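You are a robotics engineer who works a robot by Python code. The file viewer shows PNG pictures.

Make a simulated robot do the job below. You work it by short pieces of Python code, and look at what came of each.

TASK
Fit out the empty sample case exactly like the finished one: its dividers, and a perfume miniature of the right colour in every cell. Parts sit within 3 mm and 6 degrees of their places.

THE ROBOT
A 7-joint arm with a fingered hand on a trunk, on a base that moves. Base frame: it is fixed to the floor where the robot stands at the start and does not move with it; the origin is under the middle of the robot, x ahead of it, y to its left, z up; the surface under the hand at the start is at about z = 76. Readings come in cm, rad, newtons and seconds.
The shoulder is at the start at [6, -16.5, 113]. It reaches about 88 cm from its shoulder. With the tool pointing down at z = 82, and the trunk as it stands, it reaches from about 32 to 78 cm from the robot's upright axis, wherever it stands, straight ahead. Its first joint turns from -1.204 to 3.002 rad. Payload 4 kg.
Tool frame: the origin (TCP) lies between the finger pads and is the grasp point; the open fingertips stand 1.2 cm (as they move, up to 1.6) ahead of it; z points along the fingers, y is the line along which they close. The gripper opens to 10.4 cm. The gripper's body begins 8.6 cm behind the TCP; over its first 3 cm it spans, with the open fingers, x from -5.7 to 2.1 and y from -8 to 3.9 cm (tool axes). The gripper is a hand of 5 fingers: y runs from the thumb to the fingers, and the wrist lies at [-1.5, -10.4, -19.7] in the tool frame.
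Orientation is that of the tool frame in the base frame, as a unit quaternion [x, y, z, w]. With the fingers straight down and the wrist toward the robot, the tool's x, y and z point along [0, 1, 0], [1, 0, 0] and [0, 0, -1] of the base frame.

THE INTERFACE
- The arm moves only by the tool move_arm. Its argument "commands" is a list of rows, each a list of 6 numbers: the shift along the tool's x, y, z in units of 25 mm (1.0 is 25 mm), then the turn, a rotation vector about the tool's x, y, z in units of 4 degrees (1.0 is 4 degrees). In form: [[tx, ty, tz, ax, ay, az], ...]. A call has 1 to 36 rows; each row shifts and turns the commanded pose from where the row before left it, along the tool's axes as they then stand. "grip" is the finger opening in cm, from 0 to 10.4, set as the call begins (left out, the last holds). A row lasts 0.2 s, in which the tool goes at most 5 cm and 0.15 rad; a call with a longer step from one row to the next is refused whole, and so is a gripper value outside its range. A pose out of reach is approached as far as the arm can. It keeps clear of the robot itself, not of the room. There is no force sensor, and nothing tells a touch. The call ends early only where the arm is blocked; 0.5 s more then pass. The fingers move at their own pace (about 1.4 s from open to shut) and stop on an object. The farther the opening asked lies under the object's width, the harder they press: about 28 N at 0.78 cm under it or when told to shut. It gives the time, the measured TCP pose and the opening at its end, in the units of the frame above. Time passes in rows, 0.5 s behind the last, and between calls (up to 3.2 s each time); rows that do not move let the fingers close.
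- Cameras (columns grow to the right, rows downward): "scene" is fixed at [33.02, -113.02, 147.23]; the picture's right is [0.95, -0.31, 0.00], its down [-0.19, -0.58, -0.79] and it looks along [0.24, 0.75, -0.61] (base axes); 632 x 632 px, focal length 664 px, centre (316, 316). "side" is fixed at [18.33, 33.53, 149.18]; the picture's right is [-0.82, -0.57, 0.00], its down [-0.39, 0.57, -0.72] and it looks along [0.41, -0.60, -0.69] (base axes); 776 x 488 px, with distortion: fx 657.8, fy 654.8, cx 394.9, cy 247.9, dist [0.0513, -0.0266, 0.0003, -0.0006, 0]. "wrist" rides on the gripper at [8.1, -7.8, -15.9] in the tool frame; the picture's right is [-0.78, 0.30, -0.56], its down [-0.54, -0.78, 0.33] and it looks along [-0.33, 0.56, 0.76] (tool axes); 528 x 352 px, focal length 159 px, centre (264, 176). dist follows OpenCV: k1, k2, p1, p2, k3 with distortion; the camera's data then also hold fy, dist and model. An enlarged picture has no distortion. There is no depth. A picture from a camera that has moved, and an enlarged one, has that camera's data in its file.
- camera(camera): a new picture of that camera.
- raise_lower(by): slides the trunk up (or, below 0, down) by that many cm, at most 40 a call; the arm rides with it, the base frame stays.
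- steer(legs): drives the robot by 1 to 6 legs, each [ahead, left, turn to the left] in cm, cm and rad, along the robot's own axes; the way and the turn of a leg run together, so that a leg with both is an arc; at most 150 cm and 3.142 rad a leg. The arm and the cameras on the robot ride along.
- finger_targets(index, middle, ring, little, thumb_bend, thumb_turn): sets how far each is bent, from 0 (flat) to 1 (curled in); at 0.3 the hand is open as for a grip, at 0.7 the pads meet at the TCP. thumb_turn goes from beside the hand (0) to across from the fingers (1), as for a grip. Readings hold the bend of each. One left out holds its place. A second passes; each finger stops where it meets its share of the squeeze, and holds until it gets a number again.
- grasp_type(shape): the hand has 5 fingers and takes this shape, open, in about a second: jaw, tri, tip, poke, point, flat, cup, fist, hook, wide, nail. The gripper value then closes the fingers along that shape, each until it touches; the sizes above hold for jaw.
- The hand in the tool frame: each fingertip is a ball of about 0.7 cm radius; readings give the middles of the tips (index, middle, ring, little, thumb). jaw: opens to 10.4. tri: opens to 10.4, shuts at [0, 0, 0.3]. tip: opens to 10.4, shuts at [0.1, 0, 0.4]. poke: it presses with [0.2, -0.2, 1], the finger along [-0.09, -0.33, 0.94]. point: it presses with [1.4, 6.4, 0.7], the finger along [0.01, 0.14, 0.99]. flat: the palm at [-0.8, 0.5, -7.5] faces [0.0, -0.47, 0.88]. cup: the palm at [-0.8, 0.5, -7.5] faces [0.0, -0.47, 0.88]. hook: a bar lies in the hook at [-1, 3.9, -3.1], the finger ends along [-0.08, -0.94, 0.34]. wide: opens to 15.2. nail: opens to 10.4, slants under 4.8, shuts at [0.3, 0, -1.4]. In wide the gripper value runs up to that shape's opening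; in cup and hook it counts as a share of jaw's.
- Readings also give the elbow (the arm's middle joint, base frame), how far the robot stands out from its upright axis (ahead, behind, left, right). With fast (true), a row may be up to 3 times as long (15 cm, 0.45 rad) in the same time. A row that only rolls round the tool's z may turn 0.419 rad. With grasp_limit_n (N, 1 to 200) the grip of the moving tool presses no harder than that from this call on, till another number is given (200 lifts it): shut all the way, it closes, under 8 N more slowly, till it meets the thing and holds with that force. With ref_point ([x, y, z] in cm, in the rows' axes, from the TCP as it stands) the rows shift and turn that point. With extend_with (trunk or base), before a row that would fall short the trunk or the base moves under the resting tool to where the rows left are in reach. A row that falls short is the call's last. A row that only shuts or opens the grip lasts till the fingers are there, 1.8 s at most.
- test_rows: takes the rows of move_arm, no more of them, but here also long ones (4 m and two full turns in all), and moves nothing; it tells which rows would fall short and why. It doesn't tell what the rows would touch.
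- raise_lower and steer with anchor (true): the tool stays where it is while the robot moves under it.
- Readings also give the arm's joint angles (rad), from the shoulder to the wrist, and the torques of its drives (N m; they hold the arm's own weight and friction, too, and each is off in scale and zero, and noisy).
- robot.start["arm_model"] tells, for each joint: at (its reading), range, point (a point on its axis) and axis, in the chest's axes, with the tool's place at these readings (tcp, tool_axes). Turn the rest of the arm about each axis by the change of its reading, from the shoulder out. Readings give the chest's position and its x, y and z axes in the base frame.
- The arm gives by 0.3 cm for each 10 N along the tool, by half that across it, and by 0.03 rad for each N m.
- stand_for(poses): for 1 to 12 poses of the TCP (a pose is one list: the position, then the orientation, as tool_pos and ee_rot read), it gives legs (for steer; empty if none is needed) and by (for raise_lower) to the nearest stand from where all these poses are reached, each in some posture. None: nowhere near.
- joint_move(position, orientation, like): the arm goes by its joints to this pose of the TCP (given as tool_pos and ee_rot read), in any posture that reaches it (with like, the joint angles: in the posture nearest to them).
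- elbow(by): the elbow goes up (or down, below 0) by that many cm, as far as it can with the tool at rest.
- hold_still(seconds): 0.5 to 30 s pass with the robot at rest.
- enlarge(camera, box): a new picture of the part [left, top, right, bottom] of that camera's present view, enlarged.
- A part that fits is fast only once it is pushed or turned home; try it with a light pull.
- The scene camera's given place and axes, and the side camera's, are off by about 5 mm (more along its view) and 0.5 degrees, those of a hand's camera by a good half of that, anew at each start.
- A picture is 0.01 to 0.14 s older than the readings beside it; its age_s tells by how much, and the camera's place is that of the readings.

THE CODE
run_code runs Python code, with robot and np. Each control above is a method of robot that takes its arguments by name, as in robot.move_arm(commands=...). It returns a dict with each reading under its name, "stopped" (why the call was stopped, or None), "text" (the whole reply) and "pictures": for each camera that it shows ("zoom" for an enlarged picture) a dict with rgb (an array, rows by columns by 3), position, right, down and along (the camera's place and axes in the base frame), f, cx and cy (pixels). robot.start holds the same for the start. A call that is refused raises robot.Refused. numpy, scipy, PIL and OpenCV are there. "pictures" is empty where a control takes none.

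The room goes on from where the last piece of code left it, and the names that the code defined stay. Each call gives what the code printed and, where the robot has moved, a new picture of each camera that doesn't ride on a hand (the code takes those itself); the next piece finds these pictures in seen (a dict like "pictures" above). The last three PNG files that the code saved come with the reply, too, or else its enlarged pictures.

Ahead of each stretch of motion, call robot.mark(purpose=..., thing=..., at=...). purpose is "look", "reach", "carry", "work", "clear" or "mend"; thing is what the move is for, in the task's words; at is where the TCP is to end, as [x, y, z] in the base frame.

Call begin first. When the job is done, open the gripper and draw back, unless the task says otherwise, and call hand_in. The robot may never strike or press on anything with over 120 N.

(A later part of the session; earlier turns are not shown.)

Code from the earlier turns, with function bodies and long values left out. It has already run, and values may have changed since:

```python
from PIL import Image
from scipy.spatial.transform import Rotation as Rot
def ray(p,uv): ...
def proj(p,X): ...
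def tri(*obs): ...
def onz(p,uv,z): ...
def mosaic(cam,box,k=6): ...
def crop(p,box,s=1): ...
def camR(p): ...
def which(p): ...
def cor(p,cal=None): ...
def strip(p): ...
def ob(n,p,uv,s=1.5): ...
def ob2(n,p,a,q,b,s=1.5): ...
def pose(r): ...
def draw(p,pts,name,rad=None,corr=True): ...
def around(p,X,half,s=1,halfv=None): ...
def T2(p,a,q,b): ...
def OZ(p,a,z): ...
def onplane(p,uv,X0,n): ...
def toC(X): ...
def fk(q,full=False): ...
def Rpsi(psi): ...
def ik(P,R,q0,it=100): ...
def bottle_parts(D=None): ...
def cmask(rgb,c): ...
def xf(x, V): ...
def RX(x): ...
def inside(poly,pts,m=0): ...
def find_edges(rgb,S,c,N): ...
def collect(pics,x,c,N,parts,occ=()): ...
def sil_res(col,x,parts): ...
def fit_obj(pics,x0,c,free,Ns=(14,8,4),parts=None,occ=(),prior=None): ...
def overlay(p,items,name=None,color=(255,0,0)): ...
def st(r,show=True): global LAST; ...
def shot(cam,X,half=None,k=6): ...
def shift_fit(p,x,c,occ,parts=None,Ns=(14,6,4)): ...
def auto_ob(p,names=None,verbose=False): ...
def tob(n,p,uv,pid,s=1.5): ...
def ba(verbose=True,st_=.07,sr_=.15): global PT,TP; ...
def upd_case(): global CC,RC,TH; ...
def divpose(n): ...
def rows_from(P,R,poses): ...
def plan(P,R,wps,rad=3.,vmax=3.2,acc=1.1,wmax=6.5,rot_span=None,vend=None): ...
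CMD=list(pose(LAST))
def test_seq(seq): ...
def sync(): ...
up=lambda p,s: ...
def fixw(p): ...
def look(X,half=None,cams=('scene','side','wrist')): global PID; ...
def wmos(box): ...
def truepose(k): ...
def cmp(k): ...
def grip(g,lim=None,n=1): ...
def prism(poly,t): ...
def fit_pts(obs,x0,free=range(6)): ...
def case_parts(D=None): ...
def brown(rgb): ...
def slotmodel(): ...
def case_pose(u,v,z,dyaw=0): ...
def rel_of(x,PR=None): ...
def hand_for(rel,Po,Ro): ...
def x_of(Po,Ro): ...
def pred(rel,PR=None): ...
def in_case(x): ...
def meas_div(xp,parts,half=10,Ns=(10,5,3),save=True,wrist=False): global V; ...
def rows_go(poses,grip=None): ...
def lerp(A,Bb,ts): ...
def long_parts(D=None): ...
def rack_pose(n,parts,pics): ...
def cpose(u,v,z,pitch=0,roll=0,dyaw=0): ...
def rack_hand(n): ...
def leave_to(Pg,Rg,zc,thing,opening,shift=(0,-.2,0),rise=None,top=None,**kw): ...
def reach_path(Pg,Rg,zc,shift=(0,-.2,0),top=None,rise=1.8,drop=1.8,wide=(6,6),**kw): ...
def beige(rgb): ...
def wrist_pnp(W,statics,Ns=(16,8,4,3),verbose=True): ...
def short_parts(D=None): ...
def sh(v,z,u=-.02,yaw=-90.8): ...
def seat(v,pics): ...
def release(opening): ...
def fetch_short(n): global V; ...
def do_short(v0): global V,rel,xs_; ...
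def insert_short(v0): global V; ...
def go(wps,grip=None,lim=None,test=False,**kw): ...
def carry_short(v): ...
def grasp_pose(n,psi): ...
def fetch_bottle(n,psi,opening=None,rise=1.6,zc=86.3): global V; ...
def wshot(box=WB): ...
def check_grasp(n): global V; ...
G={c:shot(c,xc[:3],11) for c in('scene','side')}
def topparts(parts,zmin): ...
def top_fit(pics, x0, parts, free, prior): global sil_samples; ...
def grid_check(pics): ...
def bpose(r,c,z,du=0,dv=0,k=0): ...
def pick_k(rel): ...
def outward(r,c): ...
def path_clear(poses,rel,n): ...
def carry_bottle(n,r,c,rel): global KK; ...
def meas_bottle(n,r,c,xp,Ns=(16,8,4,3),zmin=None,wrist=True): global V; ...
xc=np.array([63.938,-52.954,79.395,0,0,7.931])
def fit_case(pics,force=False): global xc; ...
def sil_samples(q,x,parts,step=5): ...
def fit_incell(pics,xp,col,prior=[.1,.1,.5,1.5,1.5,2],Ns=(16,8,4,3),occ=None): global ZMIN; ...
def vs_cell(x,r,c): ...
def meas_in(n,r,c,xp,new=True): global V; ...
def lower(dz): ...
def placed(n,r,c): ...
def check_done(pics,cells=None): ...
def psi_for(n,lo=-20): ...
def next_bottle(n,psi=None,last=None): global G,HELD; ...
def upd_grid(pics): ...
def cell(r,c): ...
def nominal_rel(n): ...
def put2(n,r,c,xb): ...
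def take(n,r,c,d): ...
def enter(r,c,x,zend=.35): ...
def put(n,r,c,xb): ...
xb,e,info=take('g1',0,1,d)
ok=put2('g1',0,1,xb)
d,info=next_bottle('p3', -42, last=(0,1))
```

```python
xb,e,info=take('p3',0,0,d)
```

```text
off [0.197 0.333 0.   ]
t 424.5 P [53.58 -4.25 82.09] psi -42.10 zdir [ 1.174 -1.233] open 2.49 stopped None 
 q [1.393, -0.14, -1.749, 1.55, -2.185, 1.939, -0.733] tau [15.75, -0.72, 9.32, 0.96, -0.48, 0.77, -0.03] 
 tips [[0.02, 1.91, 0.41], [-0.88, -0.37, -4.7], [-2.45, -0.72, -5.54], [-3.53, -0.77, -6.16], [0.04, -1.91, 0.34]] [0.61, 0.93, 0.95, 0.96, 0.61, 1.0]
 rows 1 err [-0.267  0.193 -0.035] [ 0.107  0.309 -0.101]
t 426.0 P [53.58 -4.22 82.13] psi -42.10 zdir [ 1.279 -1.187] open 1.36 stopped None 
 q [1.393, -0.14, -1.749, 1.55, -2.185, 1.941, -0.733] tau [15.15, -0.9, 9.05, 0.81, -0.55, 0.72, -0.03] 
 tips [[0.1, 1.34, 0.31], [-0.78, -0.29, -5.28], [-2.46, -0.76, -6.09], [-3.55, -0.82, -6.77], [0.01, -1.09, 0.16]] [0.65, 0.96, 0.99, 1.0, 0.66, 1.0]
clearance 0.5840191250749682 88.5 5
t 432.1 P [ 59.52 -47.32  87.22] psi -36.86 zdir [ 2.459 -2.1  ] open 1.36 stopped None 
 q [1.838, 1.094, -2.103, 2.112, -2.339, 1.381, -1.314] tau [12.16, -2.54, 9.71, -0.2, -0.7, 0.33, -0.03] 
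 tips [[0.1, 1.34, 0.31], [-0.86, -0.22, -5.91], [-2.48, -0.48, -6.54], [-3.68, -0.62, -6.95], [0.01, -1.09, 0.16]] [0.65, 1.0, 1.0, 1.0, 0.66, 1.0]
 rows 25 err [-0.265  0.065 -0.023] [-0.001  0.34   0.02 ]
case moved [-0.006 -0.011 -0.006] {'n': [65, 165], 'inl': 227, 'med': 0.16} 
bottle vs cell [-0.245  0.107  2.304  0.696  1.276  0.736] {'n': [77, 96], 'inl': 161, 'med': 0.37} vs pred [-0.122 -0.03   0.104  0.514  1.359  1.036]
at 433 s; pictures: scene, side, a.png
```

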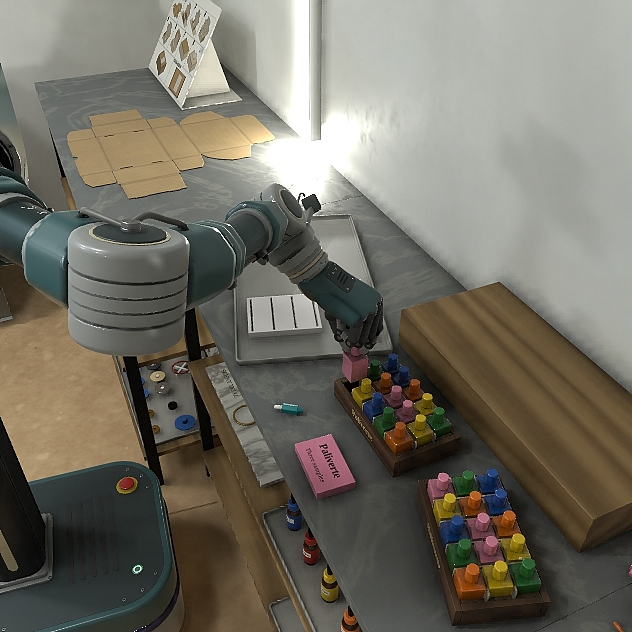

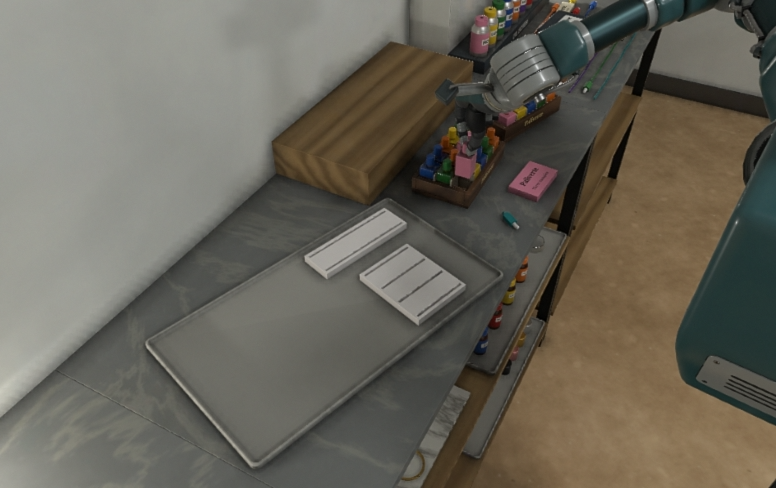

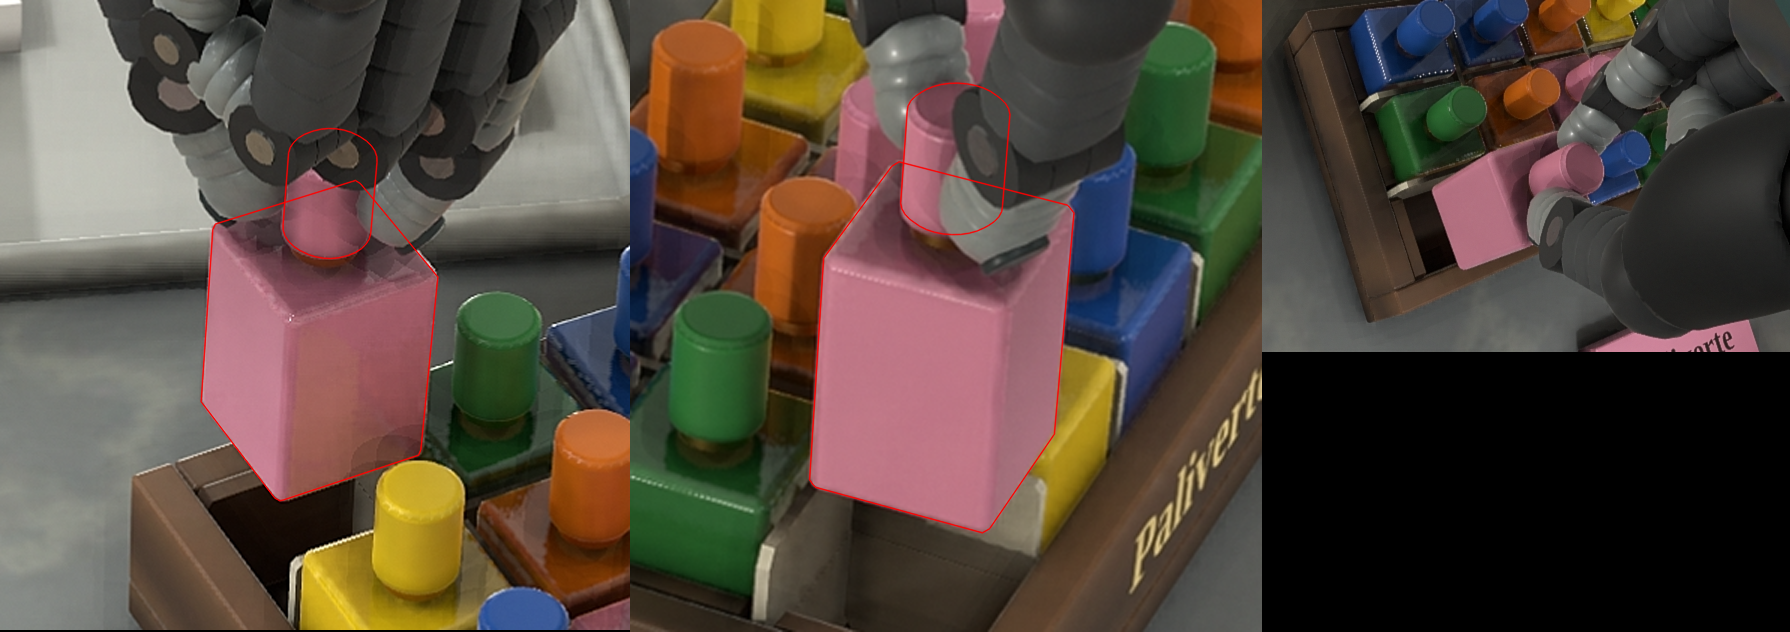

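```python
ok=put2('p3',0,0,xb)
print(ok)
```

```text
case moved [-0.006 -0.009  0.002] {'n': [65, 165], 'inl': 227, 'med': 0.15} 
bottle vs cell [-0.249  0.115  2.303  0.742  1.303  0.739] {'n': [77, 96], 'inl': 163, 'med': 0.38} vs pred [-0.005  0.007 -0.001  0.042  0.033  0.002]
t 435.1 P [ 59.75 -47.33  85.25] psi -38.02 zdir [ 4.021 -2.498] open 1.36 stopped None 
 q [1.785, 1.077, -2.117, 2.105, -2.41, 1.375, -1.243] tau [12.15, -0.81, 9.25, 0.2, -0.85, 0.33, 0.0] 
 tips [[0.1, 1.34, 0.31], [-0.86, -0.22, -5.91], [-2.48, -0.48, -6.54], [-3.68, -0.62, -6.95], [0.01, -1.09, 0.16]] [0.65, 1.0, 1.0, 1.0, 0.66, 1.0]
 rows 9 err [-0.181  0.097 -0.041] [ 0.236  0.115 -0.045]
in cell [ 0.012  0.044  0.504 -0.337 -0.16  -0.532] {'n': [59, 89], 'inl': 143, 'med': 0.25} vs pred [-0.016  0.063  0.154 -0.312 -0.205 -0.232]
corr 0 -0.054276557661845574
t 437.5 P [ 59.7  -47.32  82.58] psi -38.02 zdir [ 4.021 -2.498] open 1.18 stopped None 
 q [1.721, 1.058, -2.133, 2.079, -2.47, 1.346, -1.194] tau [11.38, -1.09, 8.39, 0.78, -0.57, 0.38, -0.01] 
 tips [[0.1, 1.23, 0.38], [-0.83, -0.31, -5.69], [-2.55, -0.48, -6.38], [-3.68, -0.62, -6.95], [0.0, -1.04, 0.28]] [0.65, 1.0, 1.0, 1.0, 0.67, 1.0]
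 rows 7 err [-0.239  0.16   0.073] [ 0.236  0.115 -0.045]
in cell [ 0.101 -0.084 -2.352 -0.489 -0.443  1.03 ] {'n': [17, 38], 'inl': 48, 'med': 0.3} vs pred [ 0.105 -0.115 -0.072 -0.112 -0.301  1.562]
True
at 438 s; pictures: scene, side, a.png
```

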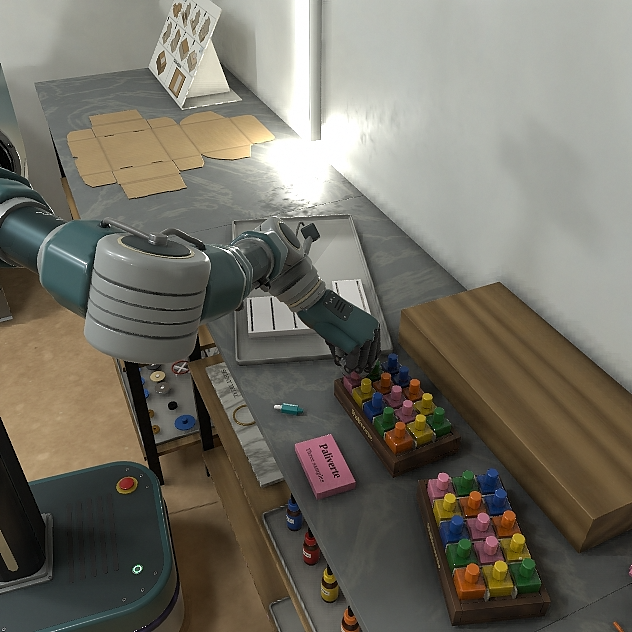

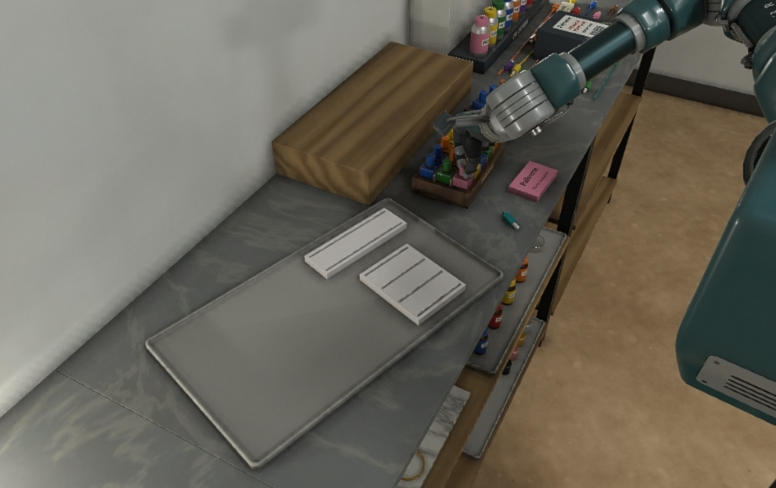

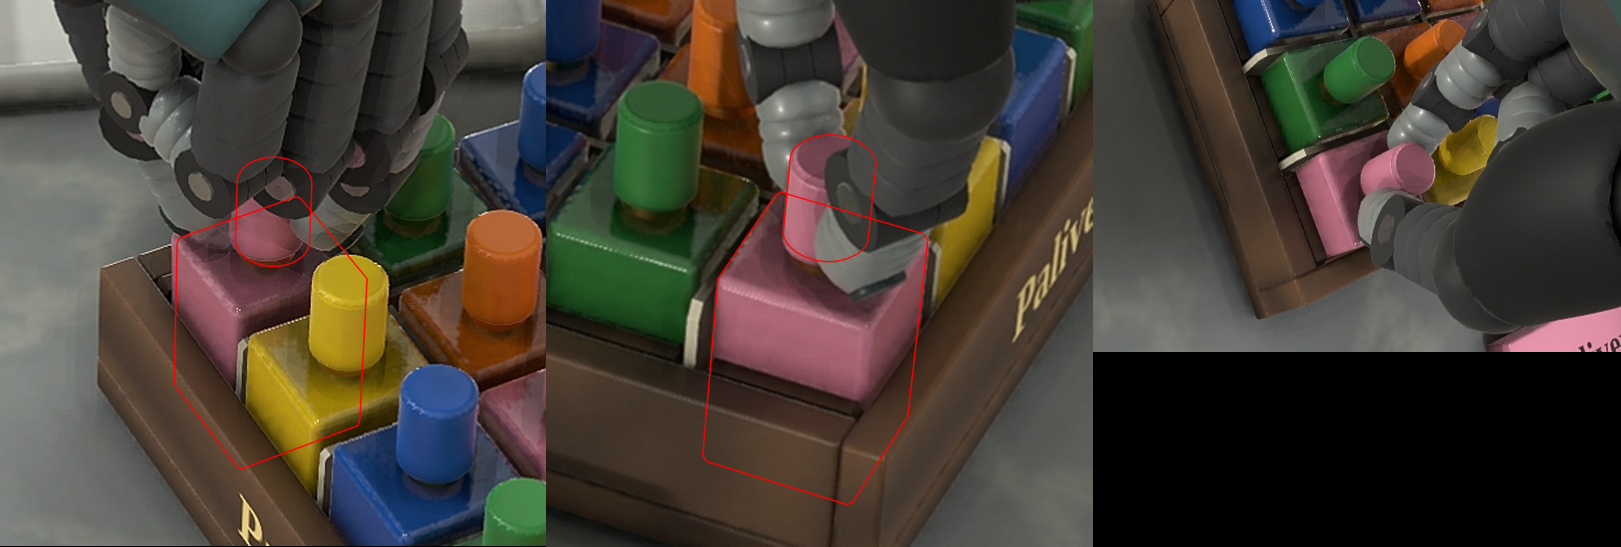

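```python
release(2.3)
P0,R0=CMD[0].copy(),CMD[1].copy()
END=np.array([52.,-33.,98.])
robot.mark(purpose='clear',thing='sample case',at=[float(v) for v in END])
up1=[(P0+[0,0,z],R0) for z in (0.5,1.4,2.7,4.2)]
A=up1[-1]; RE=Rpsi(-20)
rv=Rot.from_matrix(RE@R0.T).as_rotvec()
C=A[0]+[0,0,7.0]
ts=np.array([.12,.25,.39,.53,.67,.79,.89,.96,1.0])
up2=[((1-t)**2*A[0]+2*t*(1-t)*C+t*t*END, Rot.from_rotvec(rv*t).as_matrix()@R0) for t in ts]
t=robot.test_rows(commands=rows_from(P0,R0,up1+up2))['text'];print(t)
assert t.startswith('every row')
rows_go(up1)
rows_go(up2,grip=8.0)
G={c:shot(c,xc[:3]+[0,0,2],10.5) for c in('scene','side')};fit_case(list(G.values()),True)
check_done(list(G.values()))
print(grid_check(list(G.values())))
Image.fromarray(G['scene']['rgb']).save('a.png');Image.fromarray(G['side']['rgb']).save('b.png')
```

```text
[ 0.105, -1.87 ,  3.57 ],
       [-0.105, -4.27 ,  3.57 ],
       [ 0.105, -4.27 ,  3.57 ],
       [-0.105, -4.47 ,  3.22 ],
       [ 0.105, -4.47 ,  3.22 ]]), array([[-0.105, -1.4  ,  1.545],
       [ 0.105, -1.4  ,  1.545],
       [-0.105,  1.4  ,  1.545],
       [ 0.105,  1.4  ,  1.545],
       [-0.105,  1.4  ,  3.22 ],
       [ 0.105,  1.4  ,  3.22 ],
       [-0.105,  1.2  ,  3.57 ],
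       [ 0.105,  1.2  ,  3.57 ],
       [-0.105, -1.2  ,  3.57 ],
       [ 0.105, -1.2  ,  3.57 ],
       [-0.105, -1.4  ,  3.22 ],
       [ 0.105, -1.4  ,  3.22 ]]), array([[-0.105,  1.67 ,  1.545],
       [ 0.105,  1.67 ,  1.545],
       [-0.105,  4.47 ,  1.545],
       [ 0.105,  4.47 ,  1.545],
       [-0.105,  4.47 ,  3.22 ],
       [ 0.105,  4.47 ,  3.22 ],
       [-0.105,  4.27 ,  3.57 ],
       [ 0.105,  4.27 ,  3.57 ],
       [-0.105,  1.87 ,  3.57 ],
       [ 0.105,  1.87 ,  3.57 ],
       [-0.105,  1.67 ,  3.22 ],
       [ 0.105,  1.67 ,  3.22 ]]), array([[-0.105,  4.74 ,  1.545],
       [ 0.105,  4.74 ,  1.545],
       [-0.105,  7.96 ,  1.545],
       [ 0.105,  7.96 ,  1.545],
       [-0.105,  7.96 ,  3.22 ],
       [ 0.105,  7.96 ,  3.22 ],
       [-0.105,  7.85 ,  3.57 ],
       [ 0.105,  7.85 ,  3.57 ],
       [-0.105,  4.94 ,  3.57 ],
       [ 0.105,  4.94 ,  3.57 ],
       [-0.105,  4.74 ,  3.22 ],
       [ 0.105,  4.74 ,  3.22 ]])]), (array([ 63.316, -48.347,  77.06 ,   0.   ,   0.   , -82.293]), [array([[-0.105, -4.38 ,  3.57 ],
       [ 0.105, -4.38 ,  3.57 ],
       [-0.105,  4.38 ,  3.57 ],
       [ 0.105,  4.38 ,  3.57 ],
       [-0.105,  4.49 ,  3.46 ],
       [ 0.105,  4.49 ,  3.46 ],
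       [-0.105,  4.49 ,  1.825],
       [ 0.105,  4.49 ,  1.825],
       [-0.105, -4.49 ,  1.825],
       [ 0.105, -4.49 ,  1.825],
       [-0.105, -4.49 ,  3.46 ],
       [ 0.105, -4.49 ,  3.46 ]]), array([[-0.105, -4.49 ,  2.025],
       [ 0.105, -4.49 ,  2.025],
       [-0.105, -1.67 ,  2.025],
       [ 0.105, -1.67 ,  2.025],
       [-0.105, -1.67 ,  0.35 ],
       [ 0.105, -1.67 ,  0.35 ],
       [-0.105, -1.87 ,  0.   ],
       [ 0.105, -1.87 ,  0.   ],
       [-0.105, -4.38 ,  0.   ],
       [ 0.105, -4.38 ,  0.   ],
       [-0.105, -4.49 ,  0.35 ],
       [ 0.105, -4.49 ,  0.35 ]]), array([[-0.105, -1.4  ,  2.025],
       [ 0.105, -1.4  ,  2.025],
       [-0.105,  1.4  ,  2.025],
       [ 0.105,  1.4  ,  2.025],
       [-0.105,  1.4  ,  0.35 ],
       [ 0.105,  1.4  ,  0.35 ],
       [-0.105,  1.2  ,  0.   ],
       [ 0.105,  1.2  ,  0.   ],
       [-0.105, -1.2  ,  0.   ],
       [ 0.105, -1.2  ,  0.   ],
       [-0.105, -1.4  ,  0.35 ],
       [ 0.105, -1.4  ,  0.35 ]]), array([[-0.105,  1.67 ,  2.025],
       [ 0.105,  1.67 ,  2.025],
       [-0.105,  4.49 ,  2.025],
       [ 0.105,  4.49 ,  2.025],
       [-0.105,  4.49 ,  0.35 ],
       [ 0.105,  4.49 ,  0.35 ],
       [-0.105,  4.38 ,  0.   ],
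       [ 0.105,  4.38 ,  0.   ],
       [-0.105,  1.87 ,  0.   ],
       [ 0.105,  1.87 ,  0.   ],
       [-0.105,  1.67 ,  0.35 ],
       [ 0.105,  1.67 ,  0.35 ]])]), (array([ 63.733, -51.414,  77.053,   0.   ,   0.   , -82.046]), [array([[-0.105, -4.38 ,  3.57 ],
       [ 0.105, -4.38 ,  3.57 ],
       [-0.105,  4.38 ,  3.57 ],
       [ 0.105,  4.38 ,  3.57 ],
       [-0.105,  4.49 ,  3.46 ],
       [ 0.105,  4.49 ,  3.46 ],
       [-0.105,  4.49 ,  1.825],
       [ 0.105,  4.49 ,  1.825],
       [-0.105, -4.49 ,  1.825],
       [ 0.105, -4.49 ,  1.825],
       [-0.105, -4.49 ,  3.46 ],
       [ 0.105, -4.49 ,  3.46 ]]), array([[-0.105, -4.49 ,  2.025],
       [ 0.105, -4.49 ,  2.025],
       [-0.105, -1.67 ,  2.025],
       [ 0.105, -1.67 ,  2.025],
       [-0.105, -1.67 ,  0.35 ],
       [ 0.105, -1.67 ,  0.35 ],
       [-0.105, -1.87 ,  0.   ],
       [ 0.105, -1.87 ,  0.   ],
       [-0.105, -4.38 ,  0.   ],
       [ 0.105, -4.38 ,  0.   ],
       [-0.105, -4.49 ,  0.35 ],
       [ 0.105, -4.49 ,  0.35 ]]), array([[-0.105, -1.4  ,  2.025],
       [ 0.105, -1.4  ,  2.025],
       [-0.105,  1.4  ,  2.025],
       [ 0.105,  1.4  ,  2.025],
       [-0.105,  1.4  ,  0.35 ],
       [ 0.105,  1.4  ,  0.35 ],
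       [-0.105,  1.2  ,  0.   ],
       [ 0.105,  1.2  ,  0.   ],
       [-0.105, -1.2  ,  0.   ],
       [ 0.105, -1.2  ,  0.   ],
       [-0.105, -1.4  ,  0.35 ],
       [ 0.105, -1.4  ,  0.35 ]]), array([[-0.105,  1.67 ,  2.025],
       [ 0.105,  1.67 ,  2.025],
       [-0.105,  4.49 ,  2.025],
       [ 0.105,  4.49 ,  2.025],
       [-0.105,  4.49 ,  0.35 ],
       [ 0.105,  4.49 ,  0.35 ],
       [-0.105,  4.38 ,  0.   ],
       [ 0.105,  4.38 ,  0.   ],
       [-0.105,  1.87 ,  0.   ],
       [ 0.105,  1.87 ,  0.   ],
       [-0.105,  1.67 ,  0.35 ],
       [ 0.105,  1.67 ,  0.35 ]])]), (array([ 64.142, -54.444,  77.051,   0.   ,   0.   , -82.099]), [array([[-0.105, -4.38 ,  3.57 ],
       [ 0.105, -4.38 ,  3.57 ],
       [-0.105,  4.38 ,  3.57 ],
       [ 0.105,  4.38 ,  3.57 ],
       [-0.105,  4.49 ,  3.46 ],
       [ 0.105,  4.49 ,  3.46 ],
       [-0.105,  4.49 ,  1.825],
       [ 0.105,  4.49 ,  1.825],
       [-0.105, -4.49 ,  1.825],
       [ 0.105, -4.49 ,  1.825],
       [-0.105, -4.49 ,  3.46 ],
       [ 0.105, -4.49 ,  3.46 ]]), array([[-0.105, -4.49 ,  2.025],
       [ 0.105, -4.49 ,  2.025],
       [-0.105, -1.67 ,  2.025],
       [ 0.105, -1.67 ,  2.025],
       [-0.105, -1.67 ,  0.35 ],
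       [ 0.105, -1.67 ,  0.35 ],
       [-0.105, -1.87 ,  0.   ],
       [ 0.105, -1.87 ,  0.   ],
       [-0.105, -4.38 ,  0.   ],
       [ 0.105, -4.38 ,  0.   ],
       [-0.105, -4.49 ,  0.35 ],
       [ 0.105, -4.49 ,  0.35 ]]), array([[-0.105, -1.4  ,  2.025],
       [ 0.105, -1.4  ,  2.025],
       [-0.105,  1.4  ,  2.025],
       [ 0.105,  1.4  ,  2.025],
       [-0.105,  1.4  ,  0.35 ],
       [ 0.105,  1.4  ,  0.35 ],
       [-0.105,  1.2  ,  0.   ],
       [ 0.105,  1.2  ,  0.   ],
       [-0.105, -1.2  ,  0.   ],
       [ 0.105, -1.2  ,  0.   ],
       [-0.105, -1.4  ,  0.35 ],
       [ 0.105, -1.4  ,  0.35 ]]), array([[-0.105,  1.67 ,  2.025],
       [ 0.105,  1.67 ,  2.025],
       [-0.105,  4.49 ,  2.025],
       [ 0.105,  4.49 ,  2.025],
       [-0.105,  4.49 ,  0.35 ],
       [ 0.105,  4.49 ,  0.35 ],
       [-0.105,  4.38 ,  0.   ],
       [ 0.105,  4.38 ,  0.   ],
       [-0.105,  1.87 ,  0.   ],
       [ 0.105,  1.87 ,  0.   ],
       [-0.105,  1.67 ,  0.35 ],
       [ 0.105,  1.67 ,  0.35 ]])]), (array([ 64.549, -57.522,  77.052,   0.   ,   0.   , -82.259]), [array([[-0.105, -4.38 ,  3.57 ],
       [ 0.105, -4.38 ,  3.57 ],
       [-0.105,  4.38 ,  3.57 ],
       [ 0.105,  4.38 ,  3.57 ],
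       [-0.105,  4.49 ,  3.46 ],
       [ 0.105,  4.49 ,  3.46 ],
       [-0.105,  4.49 ,  1.825],
       [ 0.105,  4.49 ,  1.825],
       [-0.105, -4.49 ,  1.825],
       [ 0.105, -4.49 ,  1.825],
       [-0.105, -4.49 ,  3.46 ],
       [ 0.105, -4.49 ,  3.46 ]]), array([[-0.105, -4.49 ,  2.025],
       [ 0.105, -4.49 ,  2.025],
       [-0.105, -1.67 ,  2.025],
       [ 0.105, -1.67 ,  2.025],
       [-0.105, -1.67 ,  0.35 ],
       [ 0.105, -1.67 ,  0.35 ],
       [-0.105, -1.87 ,  0.   ],
       [ 0.105, -1.87 ,  0.   ],
       [-0.105, -4.38 ,  0.   ],
       [ 0.105, -4.38 ,  0.   ],
       [-0.105, -4.49 ,  0.35 ],
       [ 0.105, -4.49 ,  0.35 ]]), array([[-0.105, -1.4  ,  2.025],
       [ 0.105, -1.4  ,  2.025],
       [-0.105,  1.4  ,  2.025],
       [ 0.105,  1.4  ,  2.025],
       [-0.105,  1.4  ,  0.35 ],
       [ 0.105,  1.4  ,  0.35 ],
       [-0.105,  1.2  ,  0.   ],
       [ 0.105,  1.2  ,  0.   ],
       [-0.105, -1.2  ,  0.   ],
       [ 0.105, -1.2  ,  0.   ],
       [-0.105, -1.4  ,  0.35 ],
       [ 0.105, -1.4  ,  0.35 ]]), array([[-0.105,  1.67 ,  2.025],
       [ 0.105,  1.67 ,  2.025],
       [-0.105,  4.49 ,  2.025],
       [ 0.105,  4.49 ,  2.025],
       [-0.105,  4.49 ,  0.35 ],
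       [ 0.105,  4.49 ,  0.35 ],
       [-0.105,  4.38 ,  0.   ],
       [ 0.105,  4.38 ,  0.   ],
       [-0.105,  1.87 ,  0.   ],
       [ 0.105,  1.87 ,  0.   ],
       [-0.105,  1.67 ,  0.35 ],
       [ 0.105,  1.67 ,  0.35 ]])])]
at 443 s; pictures: scene, side, a.png, b.png
```

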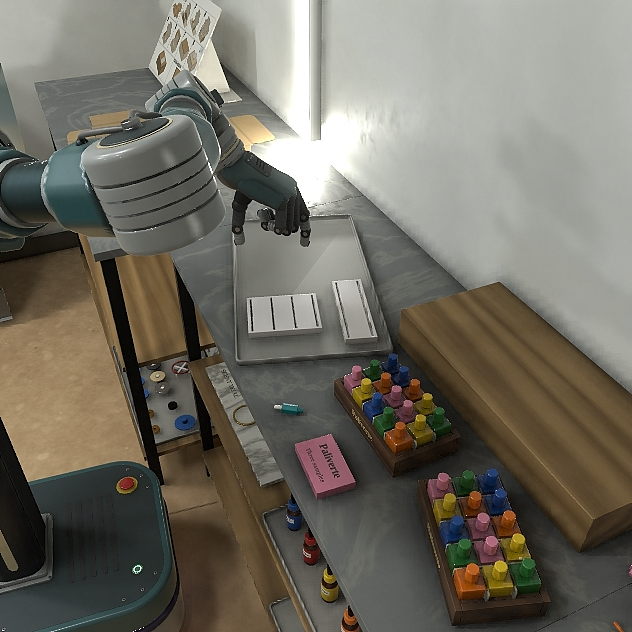

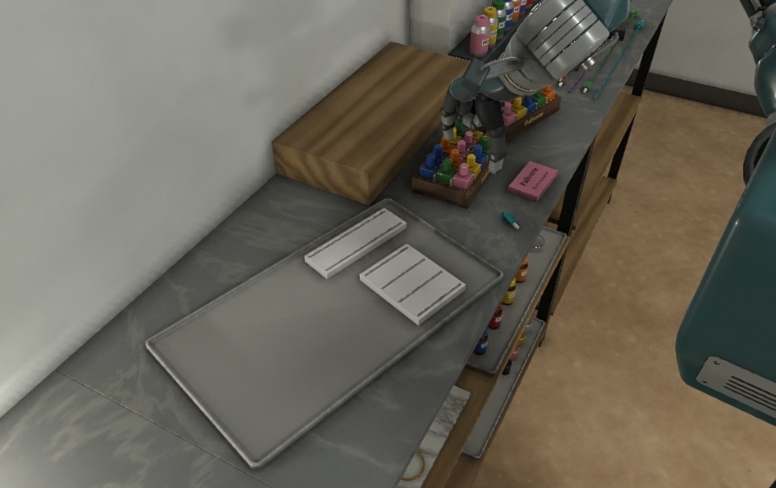

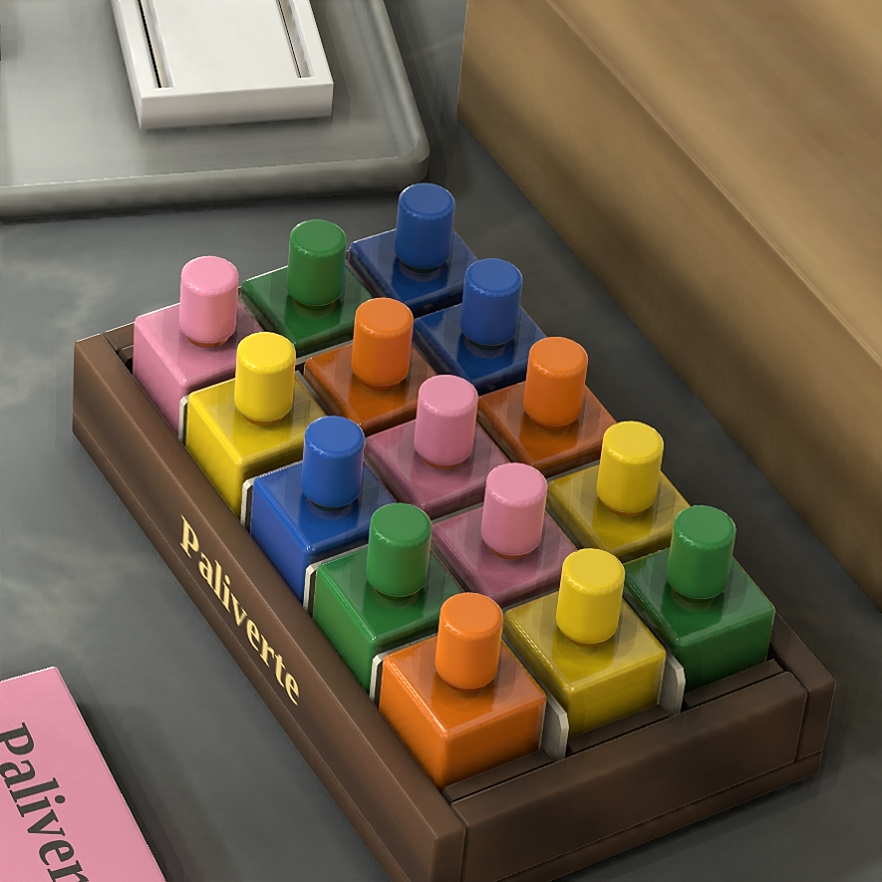

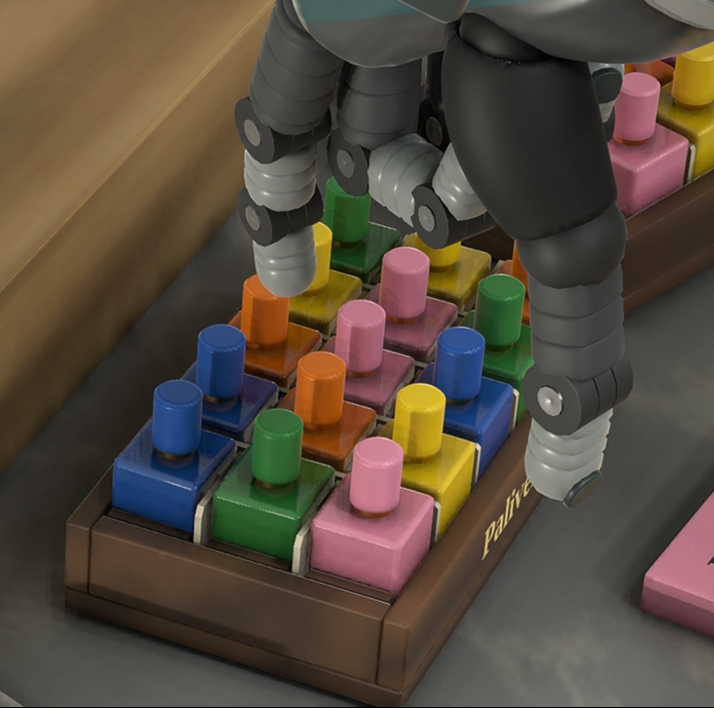

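```python
G={c:shot(c,xc[:3]+[0,0,2],10.5) for c in('scene','side')};fit_case(list(G.values()),True)
check_done(list(G.values()))
upd_grid(list(G.values()))
z=robot.enlarge(camera='scene',box=[410,455,580,625])['pictures']['zoom']['rgb']
a=G['scene']['rgb']
zz=np.array(Image.fromarray(z).resize((a.shape[1],a.shape[0])))
Image.fromarray(np.hstack([a,zz])).save('a.png')
```

```text
case moved [-0.    -0.    -0.001] {'n': [238, 147], 'inl': 369, 'med': 0.14} updated
placed (4, 2) g [-0.018  0.074 -2.311  0.057 -0.148 -1.188] {'n': [39, 22], 'inl': 59, 'med': 0.41}
placed (4, 1) y [ 0.072  0.003 -2.3   -0.104  0.026  0.253] {'n': [59, 15], 'inl': 72, 'med': 0.12}
placed (4, 0) o [-0.001  0.053 -2.306  0.037  0.018  0.643] {'n': [71, 6], 'inl': 76, 'med': 0.14}
placed (3, 2) y [ 0.001 -0.063 -2.286 -0.003 -0.042 -0.922] {'n': [57, 27], 'inl': 83, 'med': 0.17}
placed (3, 1) p [-0.069 -0.064 -2.288  0.036  0.254 -0.364] {'n': [46, 47], 'inl': 92, 'med': 0.28}
placed (3, 0) g [-0.011 -0.017 -2.284  0.031 -0.058  3.025] {'n': [47, 36], 'inl': 76, 'med': 0.25}
placed (2, 2) o [-0.022  0.023 -2.286 -0.039 -0.006 -1.056] {'n': [45, 33], 'inl': 78, 'med': 0.12}
placed (2, 1) p [ 0.044  0.03  -2.285 -0.129  0.149  0.189] {'n': [59, 36], 'inl': 94, 'med': 0.2}
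placed (2, 0) b [ 0.04   0.004 -2.284  0.118 -0.105 -0.203] {'n': [44, 46], 'inl': 89, 'med': 0.23}
placed (1, 2) b [ 0.044  0.029 -2.28  -0.011  0.153 -0.588] {'n': [40, 43], 'inl': 83, 'med': 0.19}
placed (1, 1) o [ 0.068 -0.074 -2.285 -0.033 -0.03   0.117] {'n': [46, 44], 'inl': 88, 'med': 0.24}
placed (1, 0) y [-0.036  0.05  -2.284 -0.109  0.299 -0.702] {'n': [56, 49], 'inl': 105, 'med': 0.27}
placed (0, 2) b [ 0.013  0.034 -2.287 -0.109  0.193 -1.556] {'n': [43, 52], 'inl': 94, 'med': 0.38}
placed (0, 1) g [ 0.022 -0.059 -2.287 -0.376  0.2    1.54 ] {'n': [39, 44], 'inl': 83, 'med': 0.38}
placed (0, 0) p [ 0.053 -0.08  -2.281  0.027  0.201  0.496] {'n': [56, 63], 'inl': 117, 'med': 0.35}
grid ['L-1.56/-0.01(48)', 'L1.53/0.01(31)', 'S4.65/-0.4(34)', 'S1.56/0.1(20)', 'S-1.51/-0.0(26)', 'S-4.61/-0.2(25)']
at 443 s; pictures: a.png
```

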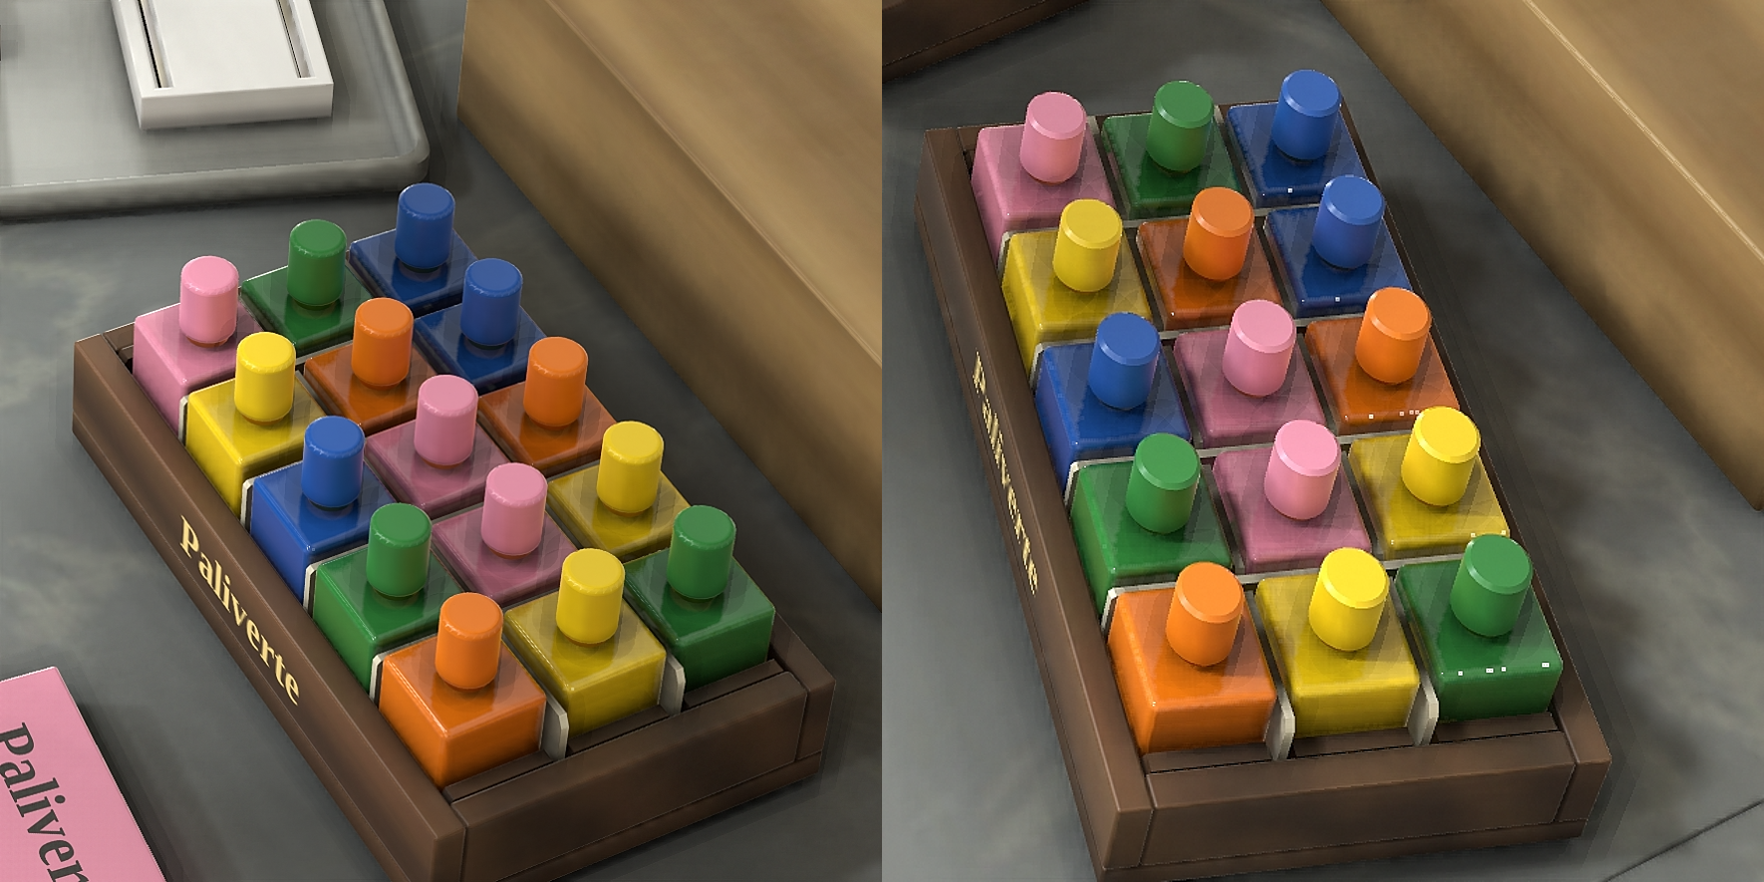

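Request:
hand_in()

```text
Handed in.
```

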